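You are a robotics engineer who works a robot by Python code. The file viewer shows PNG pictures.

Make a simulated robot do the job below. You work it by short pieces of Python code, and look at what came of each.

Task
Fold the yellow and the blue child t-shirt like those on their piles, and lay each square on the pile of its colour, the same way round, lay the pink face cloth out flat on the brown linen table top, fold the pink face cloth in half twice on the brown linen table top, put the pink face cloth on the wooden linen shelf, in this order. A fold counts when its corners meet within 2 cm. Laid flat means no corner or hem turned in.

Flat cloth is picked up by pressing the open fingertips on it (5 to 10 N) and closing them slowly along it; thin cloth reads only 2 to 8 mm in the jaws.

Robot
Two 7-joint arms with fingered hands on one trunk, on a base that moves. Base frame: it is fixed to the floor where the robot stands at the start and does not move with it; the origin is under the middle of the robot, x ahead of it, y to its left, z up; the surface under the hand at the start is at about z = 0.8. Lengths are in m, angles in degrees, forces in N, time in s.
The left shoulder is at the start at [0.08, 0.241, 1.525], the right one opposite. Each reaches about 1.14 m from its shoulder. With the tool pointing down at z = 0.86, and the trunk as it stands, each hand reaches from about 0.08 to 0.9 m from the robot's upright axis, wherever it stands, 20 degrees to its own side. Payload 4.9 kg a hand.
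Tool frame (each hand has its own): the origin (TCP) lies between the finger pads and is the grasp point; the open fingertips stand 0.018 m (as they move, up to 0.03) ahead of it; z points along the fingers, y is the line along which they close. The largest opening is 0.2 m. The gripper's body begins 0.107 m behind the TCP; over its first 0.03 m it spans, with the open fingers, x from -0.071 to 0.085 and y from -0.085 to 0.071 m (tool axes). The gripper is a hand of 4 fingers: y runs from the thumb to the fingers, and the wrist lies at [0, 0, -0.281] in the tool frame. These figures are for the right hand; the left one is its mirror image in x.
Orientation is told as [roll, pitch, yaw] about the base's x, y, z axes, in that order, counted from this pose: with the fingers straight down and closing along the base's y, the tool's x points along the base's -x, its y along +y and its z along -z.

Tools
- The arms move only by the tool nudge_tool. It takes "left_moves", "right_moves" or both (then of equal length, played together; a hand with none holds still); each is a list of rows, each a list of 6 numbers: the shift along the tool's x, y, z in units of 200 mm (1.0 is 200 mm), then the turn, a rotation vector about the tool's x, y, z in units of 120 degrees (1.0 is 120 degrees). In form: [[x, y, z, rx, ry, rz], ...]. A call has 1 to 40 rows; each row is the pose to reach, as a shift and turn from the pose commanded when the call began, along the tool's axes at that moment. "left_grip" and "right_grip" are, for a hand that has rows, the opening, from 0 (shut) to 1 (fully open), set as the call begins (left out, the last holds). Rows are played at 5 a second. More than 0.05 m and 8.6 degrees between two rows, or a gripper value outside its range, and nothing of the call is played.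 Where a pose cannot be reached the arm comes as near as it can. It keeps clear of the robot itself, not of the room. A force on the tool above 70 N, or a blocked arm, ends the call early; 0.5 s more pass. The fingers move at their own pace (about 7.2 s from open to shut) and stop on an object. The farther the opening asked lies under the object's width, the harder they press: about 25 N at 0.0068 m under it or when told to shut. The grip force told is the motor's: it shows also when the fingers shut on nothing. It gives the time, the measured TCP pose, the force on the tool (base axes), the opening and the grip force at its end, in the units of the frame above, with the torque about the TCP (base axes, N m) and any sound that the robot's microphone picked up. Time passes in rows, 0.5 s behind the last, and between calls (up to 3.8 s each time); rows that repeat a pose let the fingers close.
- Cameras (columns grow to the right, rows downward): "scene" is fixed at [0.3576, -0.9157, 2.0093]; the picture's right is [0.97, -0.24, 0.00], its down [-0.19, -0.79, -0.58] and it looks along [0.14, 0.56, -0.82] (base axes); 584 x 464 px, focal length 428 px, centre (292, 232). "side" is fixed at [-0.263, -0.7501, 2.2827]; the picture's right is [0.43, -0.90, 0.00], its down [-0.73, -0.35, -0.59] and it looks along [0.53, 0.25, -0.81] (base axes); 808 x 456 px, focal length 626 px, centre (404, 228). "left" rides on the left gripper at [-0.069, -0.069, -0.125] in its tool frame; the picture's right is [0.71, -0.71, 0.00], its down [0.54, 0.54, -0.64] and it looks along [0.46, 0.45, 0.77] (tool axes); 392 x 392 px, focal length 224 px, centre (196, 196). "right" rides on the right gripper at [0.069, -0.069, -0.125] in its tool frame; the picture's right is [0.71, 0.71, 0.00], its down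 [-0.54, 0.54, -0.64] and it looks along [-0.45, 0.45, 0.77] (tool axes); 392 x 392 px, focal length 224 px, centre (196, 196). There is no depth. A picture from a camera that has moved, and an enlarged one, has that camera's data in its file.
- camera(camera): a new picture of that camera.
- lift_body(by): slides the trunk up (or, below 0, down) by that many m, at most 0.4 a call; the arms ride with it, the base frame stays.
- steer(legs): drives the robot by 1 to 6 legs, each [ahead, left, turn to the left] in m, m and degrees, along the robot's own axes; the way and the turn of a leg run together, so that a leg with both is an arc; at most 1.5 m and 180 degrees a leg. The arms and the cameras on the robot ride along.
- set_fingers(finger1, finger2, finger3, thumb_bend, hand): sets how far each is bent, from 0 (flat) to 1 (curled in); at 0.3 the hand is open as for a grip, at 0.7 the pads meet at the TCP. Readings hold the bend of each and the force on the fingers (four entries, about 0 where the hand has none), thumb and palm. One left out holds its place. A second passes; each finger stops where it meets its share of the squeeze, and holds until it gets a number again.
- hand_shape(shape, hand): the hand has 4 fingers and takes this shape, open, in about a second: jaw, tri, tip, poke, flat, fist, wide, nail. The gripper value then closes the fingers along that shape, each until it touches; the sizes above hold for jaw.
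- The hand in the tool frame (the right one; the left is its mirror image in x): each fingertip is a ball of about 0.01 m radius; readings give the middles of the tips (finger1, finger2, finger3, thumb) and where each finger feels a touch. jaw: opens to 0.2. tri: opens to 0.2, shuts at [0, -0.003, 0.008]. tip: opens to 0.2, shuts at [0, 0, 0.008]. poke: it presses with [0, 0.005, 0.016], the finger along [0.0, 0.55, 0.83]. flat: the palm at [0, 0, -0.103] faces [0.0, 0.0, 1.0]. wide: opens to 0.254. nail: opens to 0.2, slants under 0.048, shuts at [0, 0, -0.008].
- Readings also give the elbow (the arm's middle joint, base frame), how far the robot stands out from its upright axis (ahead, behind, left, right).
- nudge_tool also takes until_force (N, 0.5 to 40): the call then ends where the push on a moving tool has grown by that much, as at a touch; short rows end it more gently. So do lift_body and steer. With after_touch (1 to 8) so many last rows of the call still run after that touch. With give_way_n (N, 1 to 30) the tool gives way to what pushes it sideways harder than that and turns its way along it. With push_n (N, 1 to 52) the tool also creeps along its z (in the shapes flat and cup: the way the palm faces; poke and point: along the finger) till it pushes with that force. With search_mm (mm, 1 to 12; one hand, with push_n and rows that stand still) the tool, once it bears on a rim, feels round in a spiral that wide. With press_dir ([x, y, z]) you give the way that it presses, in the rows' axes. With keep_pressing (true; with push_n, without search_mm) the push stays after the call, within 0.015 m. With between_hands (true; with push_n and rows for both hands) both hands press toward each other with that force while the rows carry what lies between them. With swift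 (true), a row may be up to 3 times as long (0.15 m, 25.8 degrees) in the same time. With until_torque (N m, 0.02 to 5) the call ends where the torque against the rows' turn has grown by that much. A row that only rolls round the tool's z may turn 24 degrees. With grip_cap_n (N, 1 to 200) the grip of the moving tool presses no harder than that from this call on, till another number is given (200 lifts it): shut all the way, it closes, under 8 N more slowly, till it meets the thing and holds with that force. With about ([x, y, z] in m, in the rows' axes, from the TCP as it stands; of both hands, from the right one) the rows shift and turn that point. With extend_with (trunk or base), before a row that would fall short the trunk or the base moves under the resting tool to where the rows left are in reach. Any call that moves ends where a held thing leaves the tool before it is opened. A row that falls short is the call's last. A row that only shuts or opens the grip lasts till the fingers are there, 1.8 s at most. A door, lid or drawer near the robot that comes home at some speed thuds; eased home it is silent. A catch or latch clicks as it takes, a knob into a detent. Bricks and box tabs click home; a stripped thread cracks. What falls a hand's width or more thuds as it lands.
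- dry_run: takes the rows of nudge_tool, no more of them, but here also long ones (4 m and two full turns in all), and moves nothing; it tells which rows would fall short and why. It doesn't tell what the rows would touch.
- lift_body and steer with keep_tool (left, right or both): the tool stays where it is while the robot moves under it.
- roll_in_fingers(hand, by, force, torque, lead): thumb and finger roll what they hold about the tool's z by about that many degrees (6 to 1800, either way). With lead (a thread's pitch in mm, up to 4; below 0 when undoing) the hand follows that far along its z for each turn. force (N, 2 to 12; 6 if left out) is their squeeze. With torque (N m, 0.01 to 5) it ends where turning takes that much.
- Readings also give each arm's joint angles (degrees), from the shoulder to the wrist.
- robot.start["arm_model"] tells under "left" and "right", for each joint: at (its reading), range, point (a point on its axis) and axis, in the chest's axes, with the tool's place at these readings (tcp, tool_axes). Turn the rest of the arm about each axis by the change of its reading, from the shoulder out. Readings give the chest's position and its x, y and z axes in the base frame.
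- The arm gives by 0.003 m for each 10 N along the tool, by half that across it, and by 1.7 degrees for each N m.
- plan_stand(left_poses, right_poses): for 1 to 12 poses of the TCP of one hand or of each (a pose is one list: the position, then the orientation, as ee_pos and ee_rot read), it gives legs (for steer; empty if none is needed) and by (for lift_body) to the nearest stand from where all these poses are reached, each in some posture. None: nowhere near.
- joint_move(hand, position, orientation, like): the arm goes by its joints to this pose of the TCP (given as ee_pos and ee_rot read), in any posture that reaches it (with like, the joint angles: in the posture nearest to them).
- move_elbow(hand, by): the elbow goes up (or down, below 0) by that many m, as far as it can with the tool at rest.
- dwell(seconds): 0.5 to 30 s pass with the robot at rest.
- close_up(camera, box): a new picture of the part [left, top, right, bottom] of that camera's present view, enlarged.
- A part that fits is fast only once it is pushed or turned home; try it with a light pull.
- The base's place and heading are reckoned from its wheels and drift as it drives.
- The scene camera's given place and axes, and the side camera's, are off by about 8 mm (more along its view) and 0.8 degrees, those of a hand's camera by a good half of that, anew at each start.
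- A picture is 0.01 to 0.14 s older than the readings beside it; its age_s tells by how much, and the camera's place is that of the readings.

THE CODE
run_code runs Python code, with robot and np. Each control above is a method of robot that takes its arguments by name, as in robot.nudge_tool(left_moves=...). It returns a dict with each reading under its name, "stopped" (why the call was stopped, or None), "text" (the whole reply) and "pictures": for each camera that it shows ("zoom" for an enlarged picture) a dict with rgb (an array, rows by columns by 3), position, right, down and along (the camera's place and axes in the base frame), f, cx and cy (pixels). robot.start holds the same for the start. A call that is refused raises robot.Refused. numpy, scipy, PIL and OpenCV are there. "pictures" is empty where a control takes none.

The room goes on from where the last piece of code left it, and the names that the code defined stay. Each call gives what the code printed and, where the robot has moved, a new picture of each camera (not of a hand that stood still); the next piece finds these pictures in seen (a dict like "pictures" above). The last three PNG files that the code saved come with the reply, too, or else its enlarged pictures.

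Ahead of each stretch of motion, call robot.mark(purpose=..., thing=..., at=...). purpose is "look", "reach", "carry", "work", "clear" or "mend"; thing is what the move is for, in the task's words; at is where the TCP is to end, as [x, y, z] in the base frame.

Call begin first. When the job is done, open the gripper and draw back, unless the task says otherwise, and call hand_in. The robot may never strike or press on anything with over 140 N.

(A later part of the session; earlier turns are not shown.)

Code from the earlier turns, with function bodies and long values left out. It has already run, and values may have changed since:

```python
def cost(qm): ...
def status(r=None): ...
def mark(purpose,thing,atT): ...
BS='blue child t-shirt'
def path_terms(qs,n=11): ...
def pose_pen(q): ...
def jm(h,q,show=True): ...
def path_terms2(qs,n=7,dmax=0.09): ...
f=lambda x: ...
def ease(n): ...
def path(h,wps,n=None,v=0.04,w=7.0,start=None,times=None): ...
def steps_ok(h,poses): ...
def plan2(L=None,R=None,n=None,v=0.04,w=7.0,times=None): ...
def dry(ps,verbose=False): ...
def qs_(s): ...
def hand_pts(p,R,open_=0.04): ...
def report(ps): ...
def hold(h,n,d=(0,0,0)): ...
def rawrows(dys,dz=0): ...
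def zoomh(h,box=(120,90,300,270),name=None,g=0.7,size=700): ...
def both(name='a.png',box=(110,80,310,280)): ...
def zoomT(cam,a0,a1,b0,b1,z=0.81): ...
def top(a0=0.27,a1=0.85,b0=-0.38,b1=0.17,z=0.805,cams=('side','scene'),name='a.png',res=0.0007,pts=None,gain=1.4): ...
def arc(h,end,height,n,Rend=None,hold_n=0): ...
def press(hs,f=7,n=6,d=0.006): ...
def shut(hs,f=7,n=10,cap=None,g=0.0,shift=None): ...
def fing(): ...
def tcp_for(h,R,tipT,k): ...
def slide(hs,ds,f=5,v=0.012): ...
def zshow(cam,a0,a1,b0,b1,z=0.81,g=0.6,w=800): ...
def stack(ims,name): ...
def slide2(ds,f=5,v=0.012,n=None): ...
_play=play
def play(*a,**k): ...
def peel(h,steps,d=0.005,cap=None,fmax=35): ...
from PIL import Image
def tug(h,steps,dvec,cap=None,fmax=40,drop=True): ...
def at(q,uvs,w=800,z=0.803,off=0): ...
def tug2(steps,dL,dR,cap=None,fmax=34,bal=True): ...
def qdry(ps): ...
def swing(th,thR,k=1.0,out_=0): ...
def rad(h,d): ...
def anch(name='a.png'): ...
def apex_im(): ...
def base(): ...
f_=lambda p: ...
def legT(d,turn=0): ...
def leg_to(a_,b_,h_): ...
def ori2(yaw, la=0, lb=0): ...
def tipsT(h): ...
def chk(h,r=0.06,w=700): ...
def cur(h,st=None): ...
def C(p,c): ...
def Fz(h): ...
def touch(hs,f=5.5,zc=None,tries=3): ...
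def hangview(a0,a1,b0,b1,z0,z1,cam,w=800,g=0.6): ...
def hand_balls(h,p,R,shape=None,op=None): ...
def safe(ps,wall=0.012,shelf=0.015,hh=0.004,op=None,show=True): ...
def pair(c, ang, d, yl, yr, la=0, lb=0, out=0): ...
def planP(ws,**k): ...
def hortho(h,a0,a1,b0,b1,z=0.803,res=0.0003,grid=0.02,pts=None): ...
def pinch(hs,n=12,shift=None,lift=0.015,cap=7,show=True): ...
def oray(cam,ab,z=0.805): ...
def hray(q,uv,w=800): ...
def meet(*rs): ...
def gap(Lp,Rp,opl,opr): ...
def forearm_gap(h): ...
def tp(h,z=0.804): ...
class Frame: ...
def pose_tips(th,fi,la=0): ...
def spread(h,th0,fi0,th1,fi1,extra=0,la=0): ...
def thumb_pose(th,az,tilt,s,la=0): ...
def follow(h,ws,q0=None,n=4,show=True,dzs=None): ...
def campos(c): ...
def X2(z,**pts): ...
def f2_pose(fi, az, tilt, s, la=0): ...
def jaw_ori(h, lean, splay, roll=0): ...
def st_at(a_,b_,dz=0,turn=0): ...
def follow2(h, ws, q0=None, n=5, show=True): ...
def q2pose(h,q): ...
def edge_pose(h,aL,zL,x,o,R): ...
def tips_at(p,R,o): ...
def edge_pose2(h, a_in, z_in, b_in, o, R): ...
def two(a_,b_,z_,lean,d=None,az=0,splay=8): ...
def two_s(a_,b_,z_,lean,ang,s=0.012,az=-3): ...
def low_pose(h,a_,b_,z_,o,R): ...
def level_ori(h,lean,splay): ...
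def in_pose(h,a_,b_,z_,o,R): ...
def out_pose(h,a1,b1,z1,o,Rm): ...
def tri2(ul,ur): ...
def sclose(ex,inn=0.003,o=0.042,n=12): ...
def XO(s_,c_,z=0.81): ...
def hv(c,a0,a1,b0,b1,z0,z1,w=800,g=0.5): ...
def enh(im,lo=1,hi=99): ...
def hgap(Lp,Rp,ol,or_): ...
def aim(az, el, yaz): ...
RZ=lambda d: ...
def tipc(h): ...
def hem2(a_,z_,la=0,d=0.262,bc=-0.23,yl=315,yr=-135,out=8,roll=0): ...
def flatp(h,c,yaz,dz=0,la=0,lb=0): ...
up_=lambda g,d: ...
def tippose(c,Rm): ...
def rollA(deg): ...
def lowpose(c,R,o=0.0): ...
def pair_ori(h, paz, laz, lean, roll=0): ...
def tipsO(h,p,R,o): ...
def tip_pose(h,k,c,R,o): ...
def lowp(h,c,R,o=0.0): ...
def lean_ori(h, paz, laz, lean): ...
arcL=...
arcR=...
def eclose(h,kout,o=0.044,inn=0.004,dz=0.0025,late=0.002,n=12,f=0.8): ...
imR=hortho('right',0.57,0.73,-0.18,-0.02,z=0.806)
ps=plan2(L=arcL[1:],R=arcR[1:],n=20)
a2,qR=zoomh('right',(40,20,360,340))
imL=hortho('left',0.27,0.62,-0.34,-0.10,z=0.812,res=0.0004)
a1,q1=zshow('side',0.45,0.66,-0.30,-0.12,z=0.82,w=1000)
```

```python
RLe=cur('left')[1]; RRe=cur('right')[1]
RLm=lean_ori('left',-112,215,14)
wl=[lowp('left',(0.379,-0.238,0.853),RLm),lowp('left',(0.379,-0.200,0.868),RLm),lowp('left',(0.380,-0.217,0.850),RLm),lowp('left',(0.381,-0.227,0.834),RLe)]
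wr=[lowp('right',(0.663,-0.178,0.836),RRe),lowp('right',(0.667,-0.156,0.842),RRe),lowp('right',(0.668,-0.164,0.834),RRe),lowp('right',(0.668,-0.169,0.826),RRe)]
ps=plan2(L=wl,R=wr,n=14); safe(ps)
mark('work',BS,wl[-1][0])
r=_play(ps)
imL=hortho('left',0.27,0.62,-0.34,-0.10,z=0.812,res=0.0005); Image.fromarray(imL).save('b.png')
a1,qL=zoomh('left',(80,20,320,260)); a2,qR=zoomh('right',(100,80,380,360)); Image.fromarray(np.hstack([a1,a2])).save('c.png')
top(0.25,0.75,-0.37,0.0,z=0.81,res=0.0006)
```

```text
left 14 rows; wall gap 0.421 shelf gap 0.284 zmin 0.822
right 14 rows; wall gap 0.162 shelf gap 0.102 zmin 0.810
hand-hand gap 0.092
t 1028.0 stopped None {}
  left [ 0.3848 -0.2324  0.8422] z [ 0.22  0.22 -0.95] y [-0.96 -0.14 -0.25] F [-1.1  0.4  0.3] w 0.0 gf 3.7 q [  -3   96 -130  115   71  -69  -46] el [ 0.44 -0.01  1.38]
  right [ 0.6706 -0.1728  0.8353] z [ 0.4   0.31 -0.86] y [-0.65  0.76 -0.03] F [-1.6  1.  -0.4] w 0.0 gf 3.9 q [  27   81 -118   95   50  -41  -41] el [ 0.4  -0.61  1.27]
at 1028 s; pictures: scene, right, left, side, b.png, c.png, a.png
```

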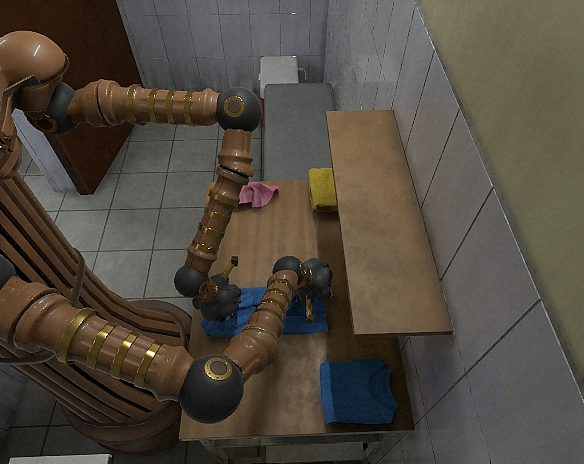

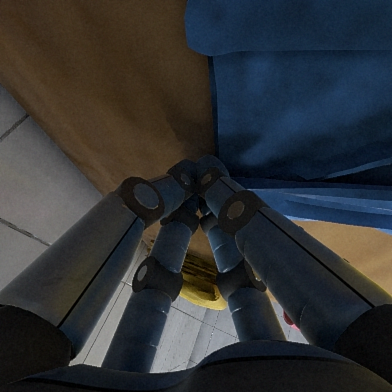

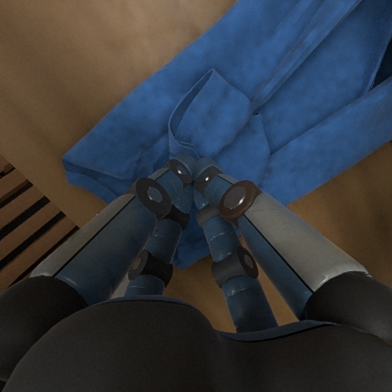

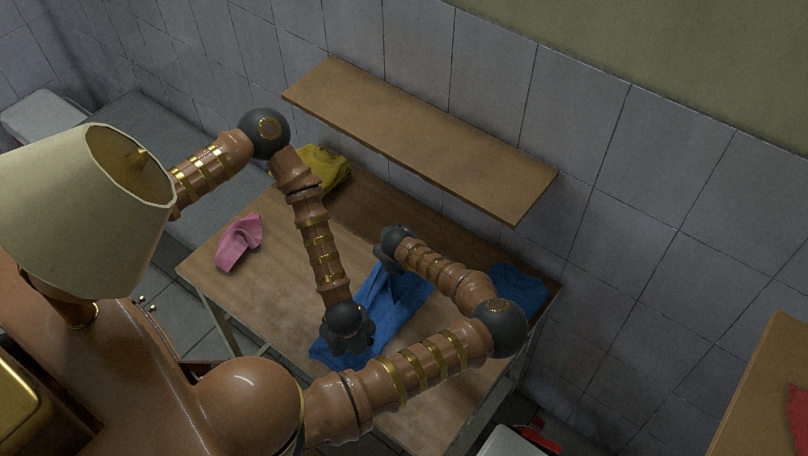

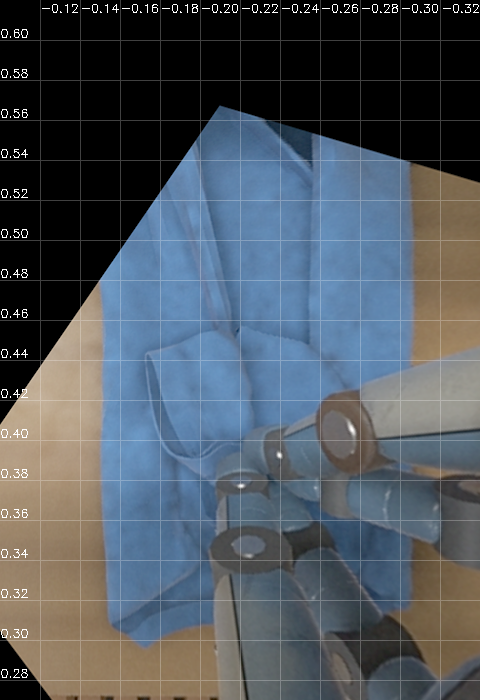

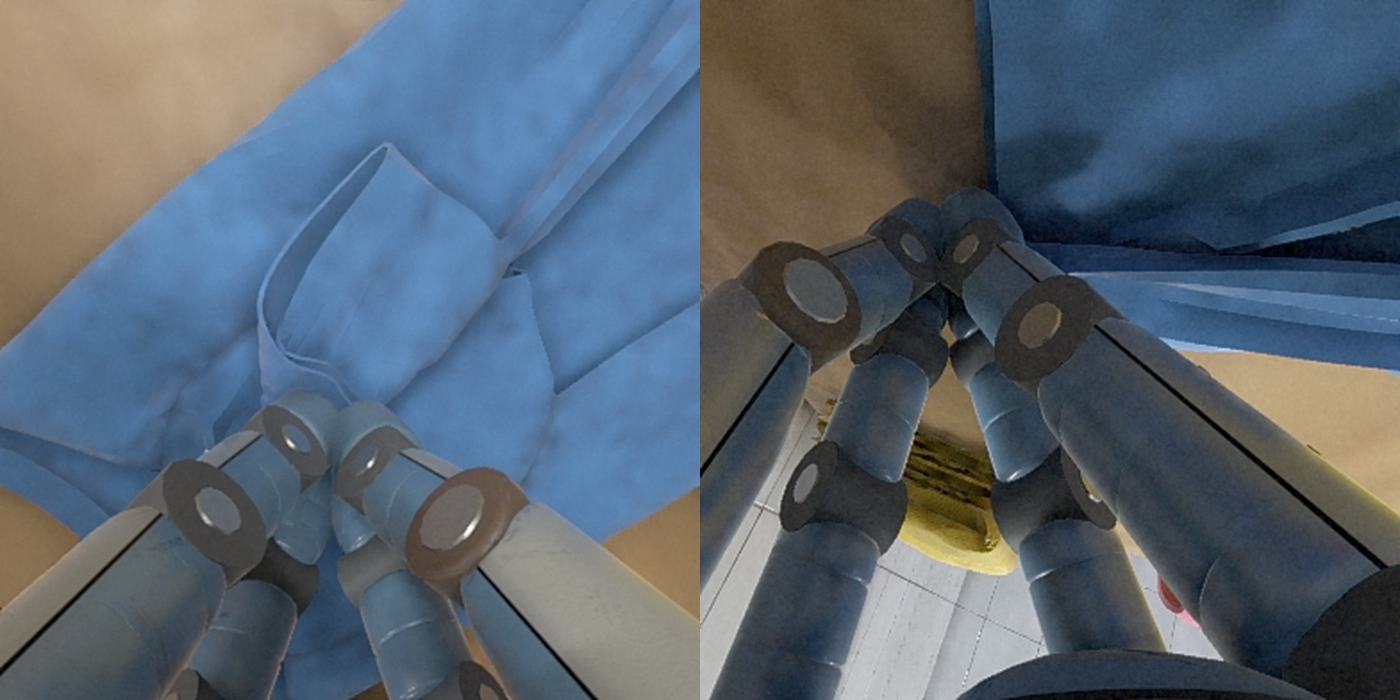

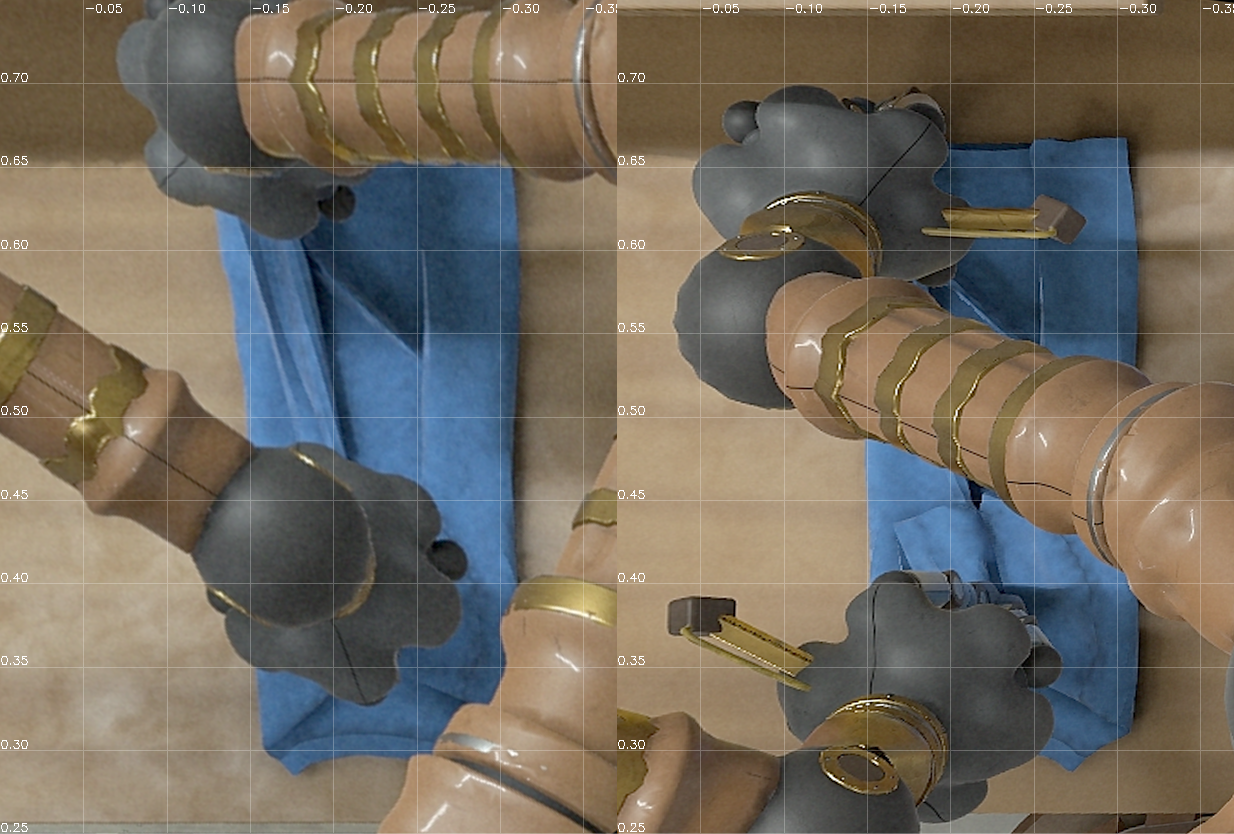

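```python
wl=[lowp('left',(0.394,-0.200,0.872),lean_ori('left',-105,210,14)),lowp('left',(0.400,-0.150,0.897),lean_ori('left',-85,190,12)),lowp('left',(0.400,-0.112,0.890),lean_ori('left',-70,180,12))]
wr=[lowp('right',(0.666,-0.160,0.834),RRe),lowp('right',(0.665,-0.148,0.839),rollA(-5)@RRe),lowp('right',(0.664,-0.135,0.840),rollA(-9)@RRe)]
ps=plan2(L=wl,R=wr,n=12); safe(ps)
mark('mend',BS,wl[-1][0])
r=_play(ps)
a1,qL=zoomh('left',(60,0,360,300)); a2,qR=zoomh('right',(100,80,380,360)); Image.fromarray(np.hstack([a1,a2])).save('c.png')
top(0.25,0.75,-0.37,0.0,z=0.805,res=0.0006)
```

```text
left 12 rows; wall gap 0.403 shelf gap 0.257 zmin 0.828
right 12 rows; wall gap 0.163 shelf gap 0.100 zmin 0.813
hand-hand gap 0.070
t 1031.5 stopped None {}
  left [ 0.4053 -0.1096  0.8986] z [ 0.21 -0.   -0.98] y [-0.42 -0.9  -0.09] F [ 0.1 -0.1 -1. ] w 0.0 gf 7.9 q [  29   97 -124  133   58  -65   -2] el [0.4  0.22 1.39]
  right [ 0.6668 -0.1361  0.8503] z [ 0.4   0.17 -0.9 ] y [-0.65  0.75 -0.14] F [-2.  -0.8 -1.2] w 0.0 gf 3.7 q [  18   85 -118   93   54  -50  -39] el [ 0.42 -0.55  1.3 ]
at 1032 s; pictures: scene, right, left, side, c.png, a.png
```

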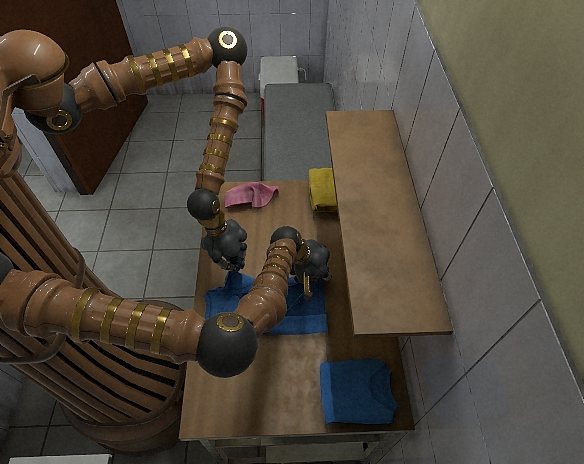

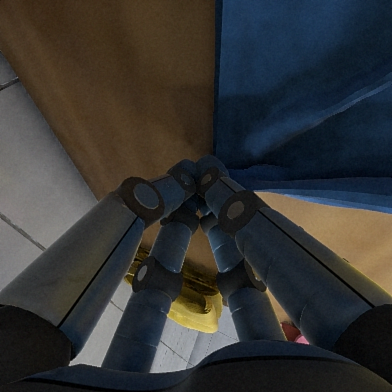

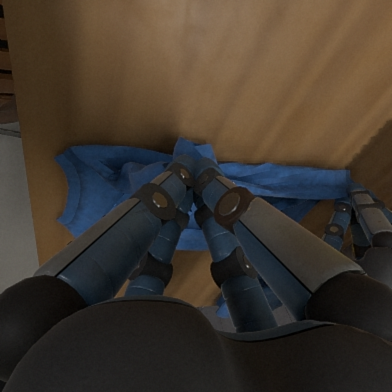

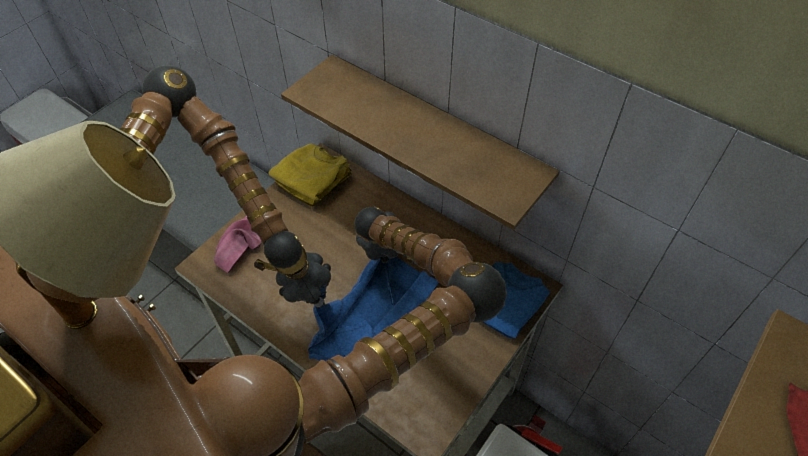

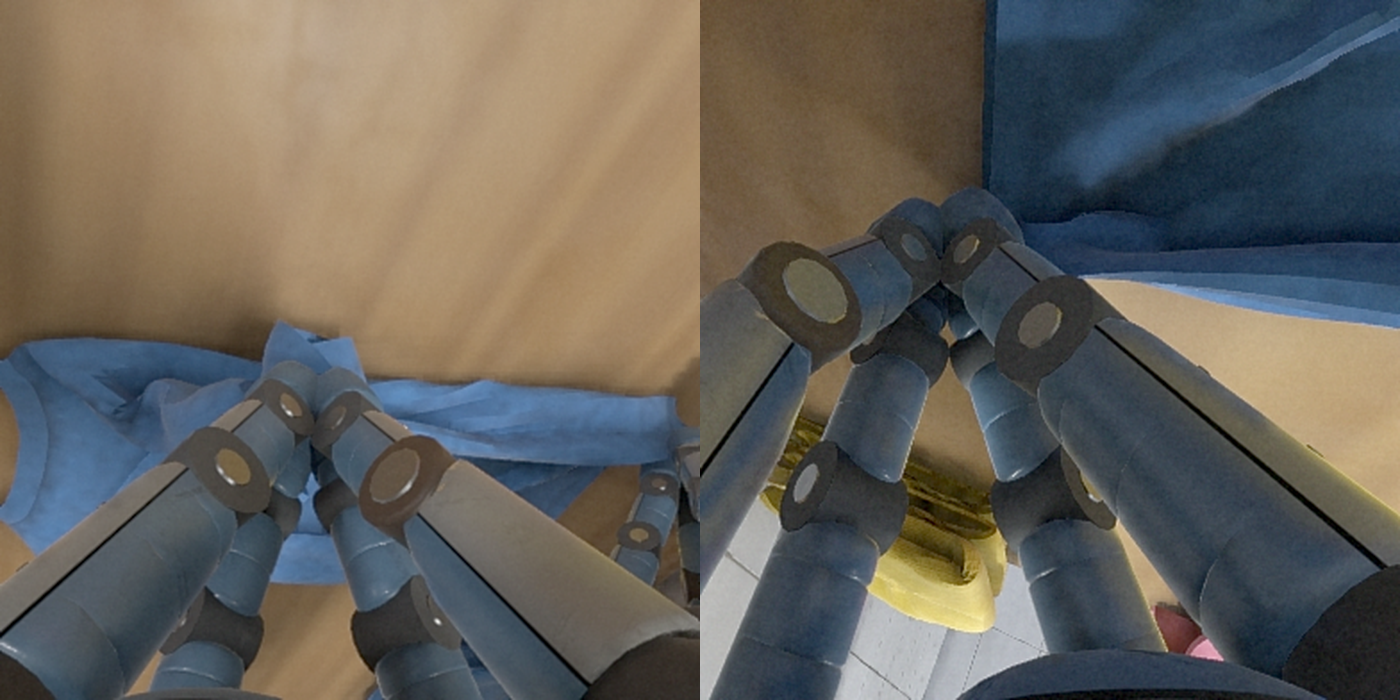

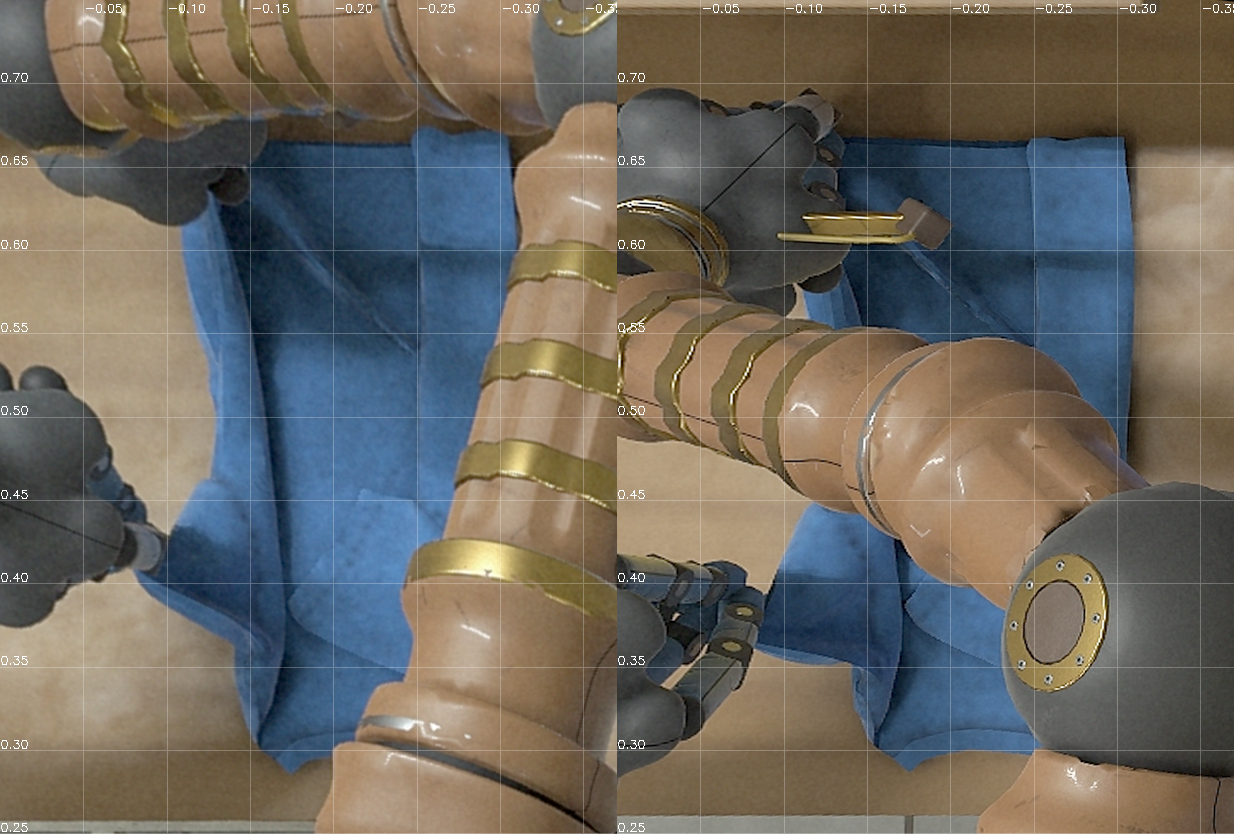

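```python
wl=[lowp('left',(0.400,-0.078,0.905),lean_ori('left',-58,160,12))]
wr=[lowp('right',(0.663,-0.124,0.840),rollA(-16)@RRe)]
ps=plan2(L=wl,R=wr,n=6); safe(ps)
r=_play(ps)
a1,qL=zoomh('left',(60,0,360,300)); a2,qR=zoomh('right',(100,80,380,360)); Image.fromarray(np.hstack([a1,a2])).save('c.png')
top(0.25,0.75,-0.37,0.0,z=0.805,res=0.0006)
```

```text
left 6 rows; wall gap 0.398 shelf gap 0.245 zmin 0.880
right 6 rows; wall gap 0.166 shelf gap 0.099 zmin 0.827
hand-hand gap 0.071
t 1036.5 stopped None {}
  left [ 0.4042 -0.074   0.9142] z [ 0.2  -0.07 -0.98] y [-0.23 -0.97  0.03] F [-0.8  0.7 -1.6] w 0.0 gf 7.7 q [  39   97 -122  137   56  -62    4] el [0.36 0.29 1.39]
  right [ 0.6664 -0.1242  0.8496] z [ 0.4   0.05 -0.91] y [-0.65  0.72 -0.24] F [-2.  -0.8 -1. ] w 0.0 gf 3.2 q [  12   86 -118   90   57  -57  -40] el [ 0.43 -0.5   1.31]
at 1037 s; pictures: scene, right, left, side, c.png, a.png
```

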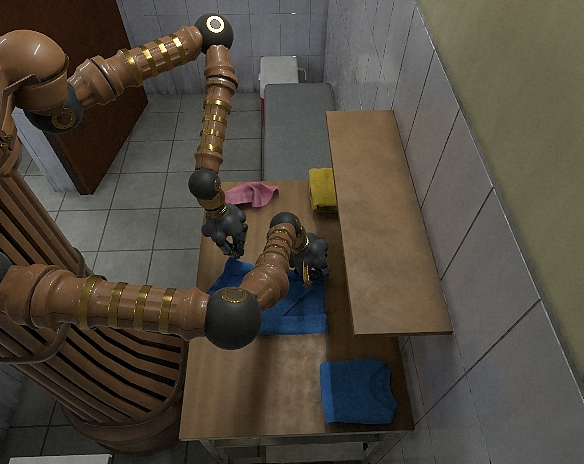

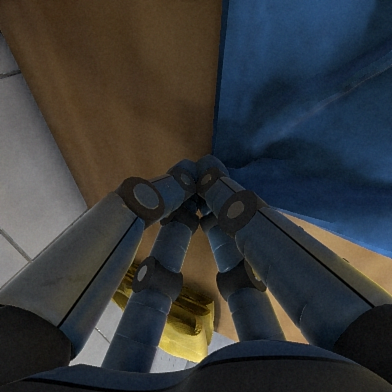

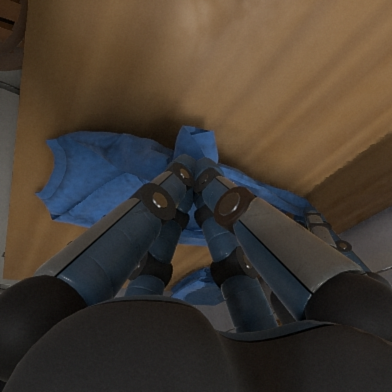

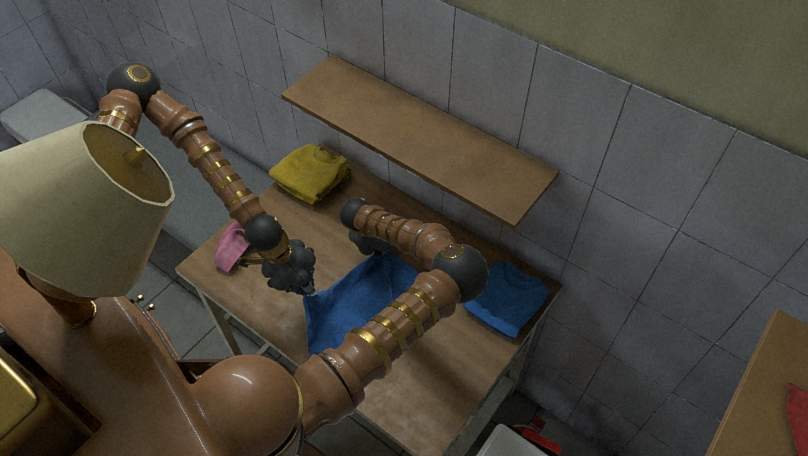

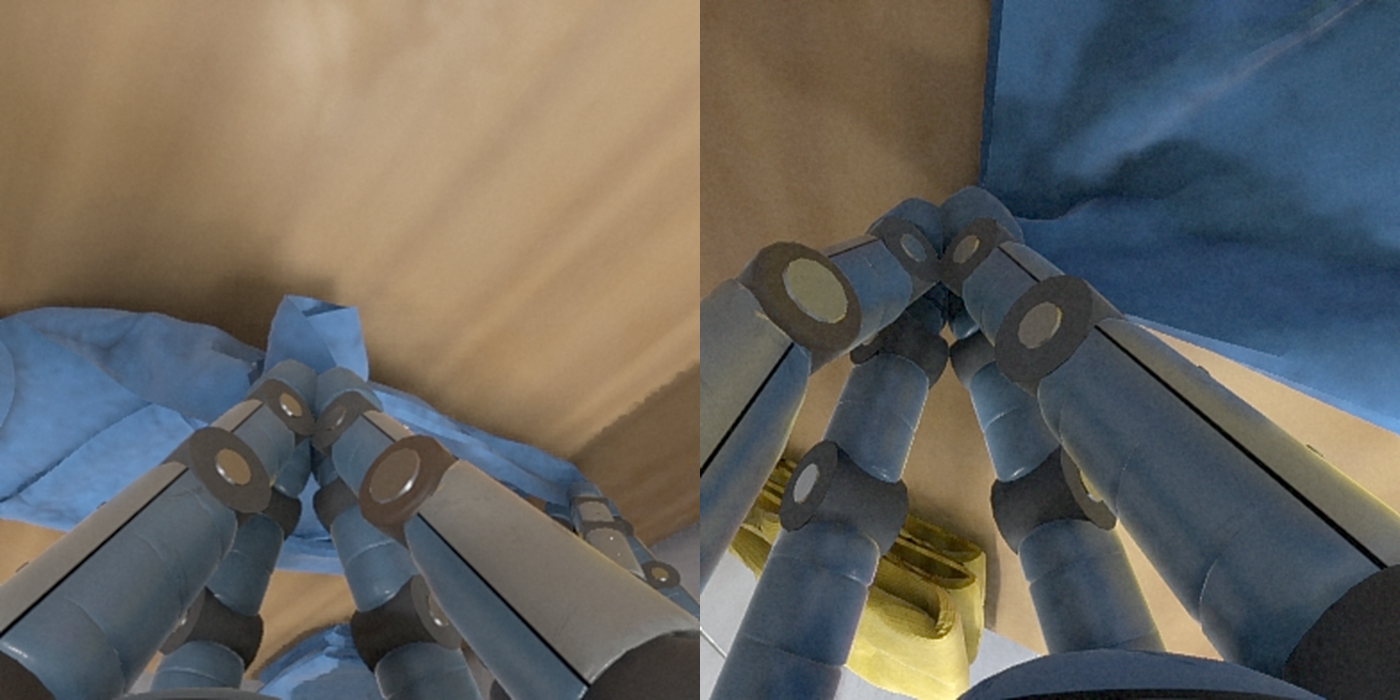

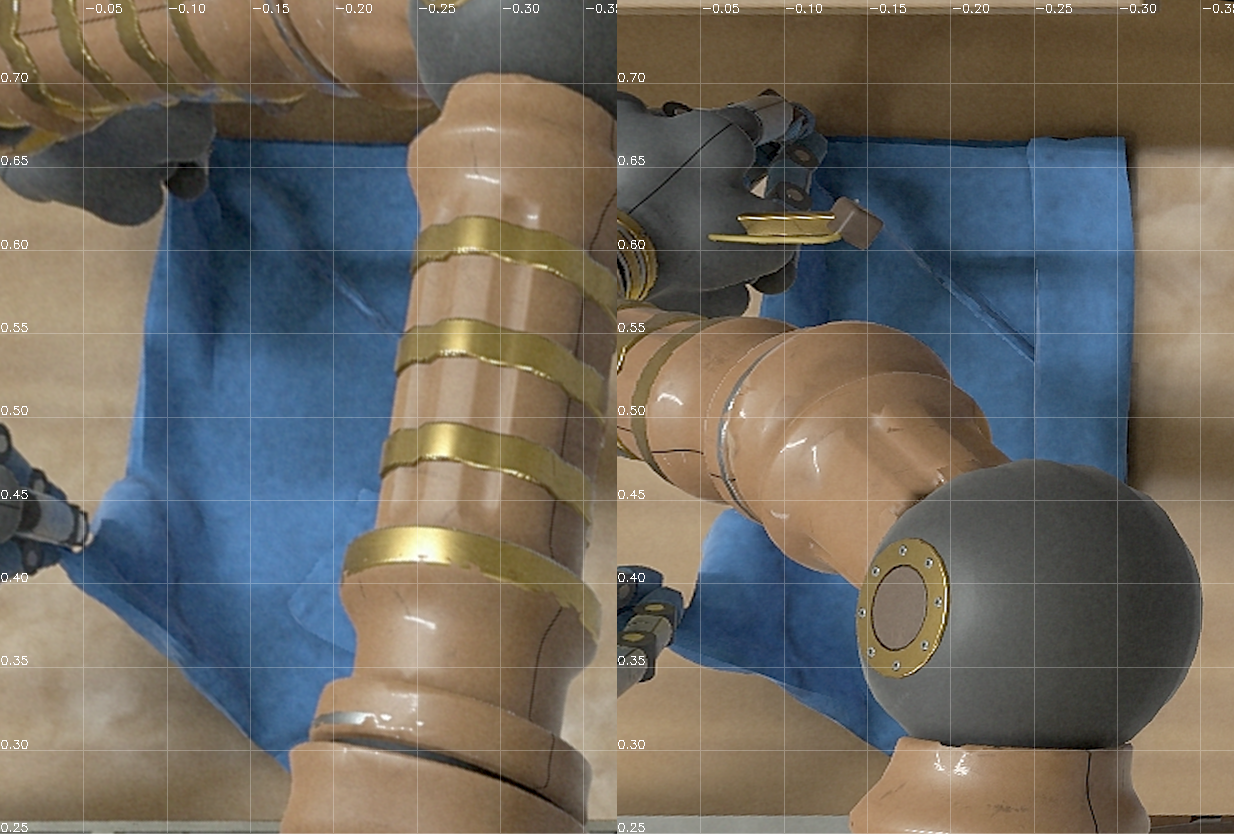

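```python
wl=[lowp('left',(0.400,-0.078,0.878),lean_ori('left',-60,165,12)),lowp('left',(0.400,-0.125,0.874),lean_ori('left',-78,190,13)),lowp('left',(0.400,-0.185,0.868),lean_ori('left',-100,215,15)),lowp('left',(0.400,-0.225,0.852),lean_ori('left',-115,230,18)),lowp('left',(0.400,-0.246,0.836),lean_ori('left',-122,235,20))]
wr=[lowp('right',(0.663,-0.120,0.832),rollA(-16)@RRe),lowp('right',(0.663,-0.135,0.836),rollA(-11)@RRe),lowp('right',(0.663,-0.153,0.838),rollA(-6)@RRe),lowp('right',(0.663,-0.165,0.833),rollA(-2)@RRe),lowp('right',(0.663,-0.171,0.827),RRe)]
ps=plan2(L=wl,R=wr,n=20); safe(ps); mark('work',BS,wl[-1][0])
r=_play(ps)
imL=hortho('left',0.27,0.62,-0.34,-0.10,z=0.812,res=0.0005); Image.fromarray(imL).save('b.png')
a1,qL=zoomh('left',(80,20,320,260)); a2,qR=zoomh('right',(100,80,380,360)); Image.fromarray(np.hstack([a1,a2])).save('c.png')
top(0.25,0.75,-0.37,0.0,z=0.81,res=0.0006)
```

```text
left 20 rows; wall gap 0.398 shelf gap 0.252 zmin 0.822
right 20 rows; wall gap 0.167 shelf gap 0.101 zmin 0.811
hand-hand gap 0.073
t 1042.3 stopped None {}
  left [ 0.4044 -0.2521  0.8435] z [ 0.19  0.28 -0.94] y [-0.95 -0.19 -0.25] F [-0.9 -0.8 -0.3] w 0.0 gf 8.2 q [  -5   94 -128  108   77  -72  -50] el [ 0.44 -0.03  1.37]
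  right [ 0.6669 -0.1749  0.8371] z [ 0.4   0.31 -0.86] y [-0.65  0.76 -0.03] F [-3.4 -2.   0.1] w 0.0 gf 3.3 q [  28   82 -118   96   50  -41  -40] el [ 0.4  -0.61  1.27]
at 1043 s; pictures: scene, right, left, side, b.png, c.png, a.png
```

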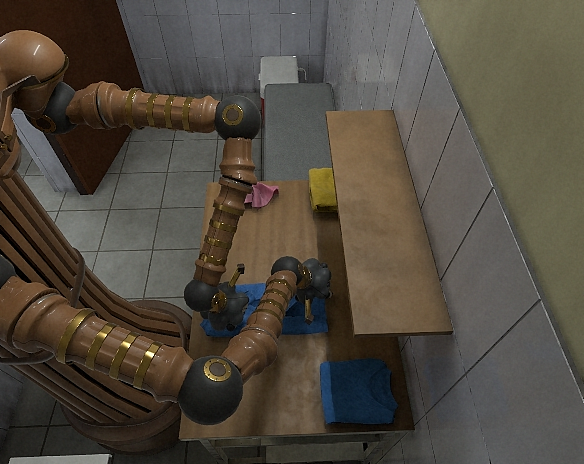

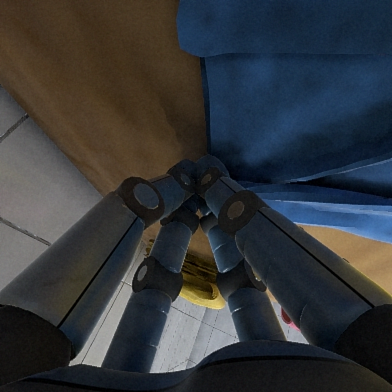

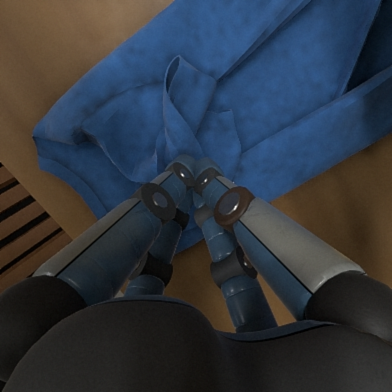

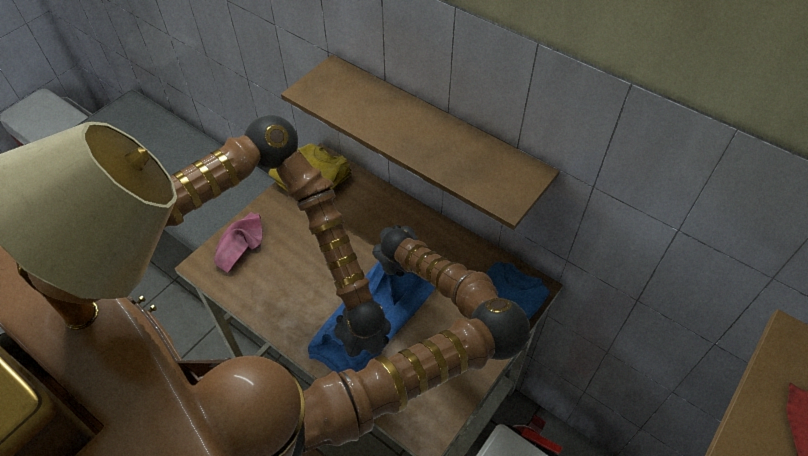

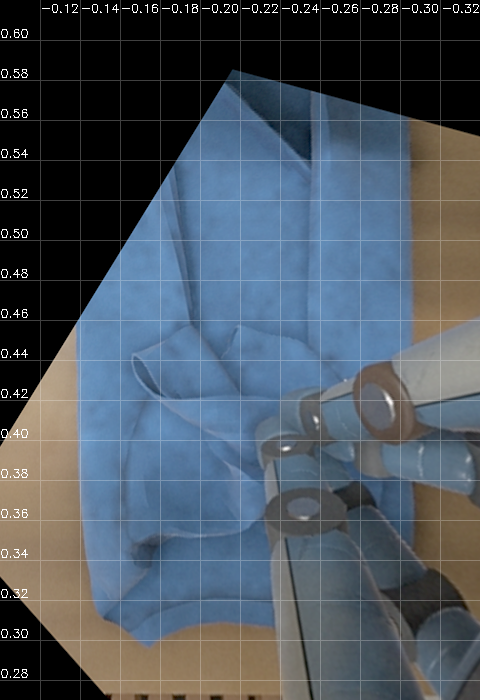

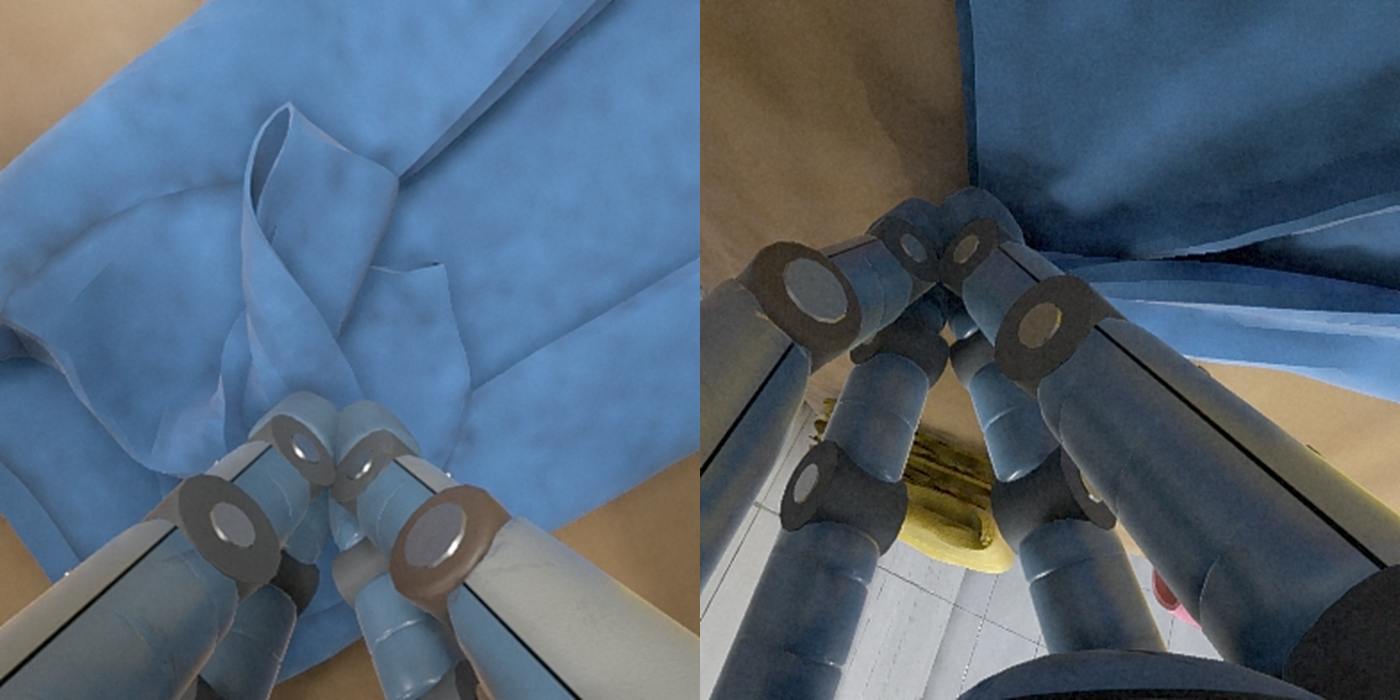

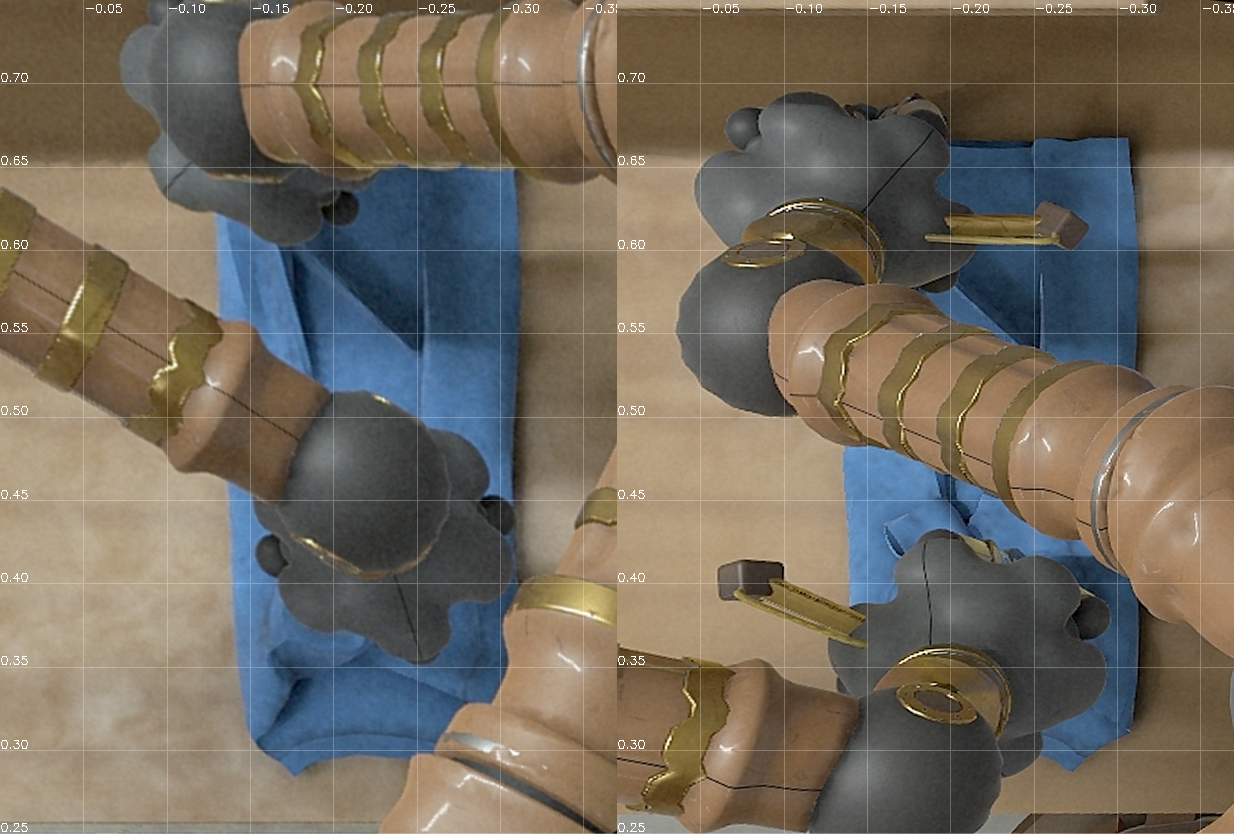

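```python
RLs=lean_ori('left',-122,235,14)
wl=[lowp('left',(0.393,-0.260,0.834),RLs),lowp('left',(0.390,-0.275,0.833),RLs),lowp('left',(0.388,-0.292,0.836),RLs)]
RRs=rollA(8)@pair_ori('right',90,180,24,0)
wr=[tip_pose('right',1,(0.663,-0.168,0.827),rollA(-6)@RRe,0.008),tip_pose('right',1,(0.661,-0.182,0.824),RRs,0.02),tip_pose('right',1,(0.660,-0.205,0.823),RRs,0.028)]
ps1=plan2(L=wl[:1],R=[cur('right')],n=4)
r=_play(ps1,show=False)
ps=plan2(L=wl[1:],R=wr,n=9); safe(ps,op=0.028); mark('clear',BS,wl[-1][0])
r=_play(ps,lg=0.028/0.2,rg_=0.028/0.2)
print(tipsT('left').round(4)); print(tipsT('right').round(4))
imL=hortho('left',0.27,0.62,-0.34,-0.10,z=0.812,res=0.0005); Image.fromarray(imL).save('b.png')
a1,qL=zoomh('left',(80,20,320,260)); a2,qR=zoomh('right',(100,80,380,360)); Image.fromarray(np.hstack([a1,a2])).save('c.png')
top(0.25,0.75,-0.37,0.0,z=0.81,res=0.0006)
```

```text
left 9 rows; wall gap 0.398 shelf gap 0.279 zmin 0.819
right 9 rows; wall gap 0.158 shelf gap 0.104 zmin 0.808
hand-hand gap 0.077
t 1048.3 stopped None {}
  left [ 0.3927 -0.2977  0.8431] z [ 0.14  0.2  -0.97] y [-0.96 -0.2  -0.18] F [-0.4 -0.1  1.1] w 0.0272 gf 0.1 q [  -6   93 -126  106   80  -69  -52] el [ 0.43 -0.04  1.36]
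  right [ 0.6717 -0.2239  0.8345] z [ 0.41  0.13 -0.9 ] y [-0.64  0.74 -0.18] F [-2.3  0.8 -1.1] w 0.0287 gf 0.0 q [  26   86 -121   96   53  -49  -42] el [ 0.41 -0.6   1.3 ]
[[ 0.3874 -0.273   0.8398]
 [ 0.3705 -0.3011  0.8312]
 [ 0.3993 -0.3193  0.8309]
 [ 0.4171 -0.2911  0.839 ]]
[[ 0.6598 -0.2385  0.8175]
 [ 0.6589 -0.2052  0.8228]
 [ 0.6907 -0.2067  0.837 ]
 [ 0.6904 -0.2399  0.8314]]
at 1048 s; pictures: scene, right, left, side, b.png, c.png, a.png
```

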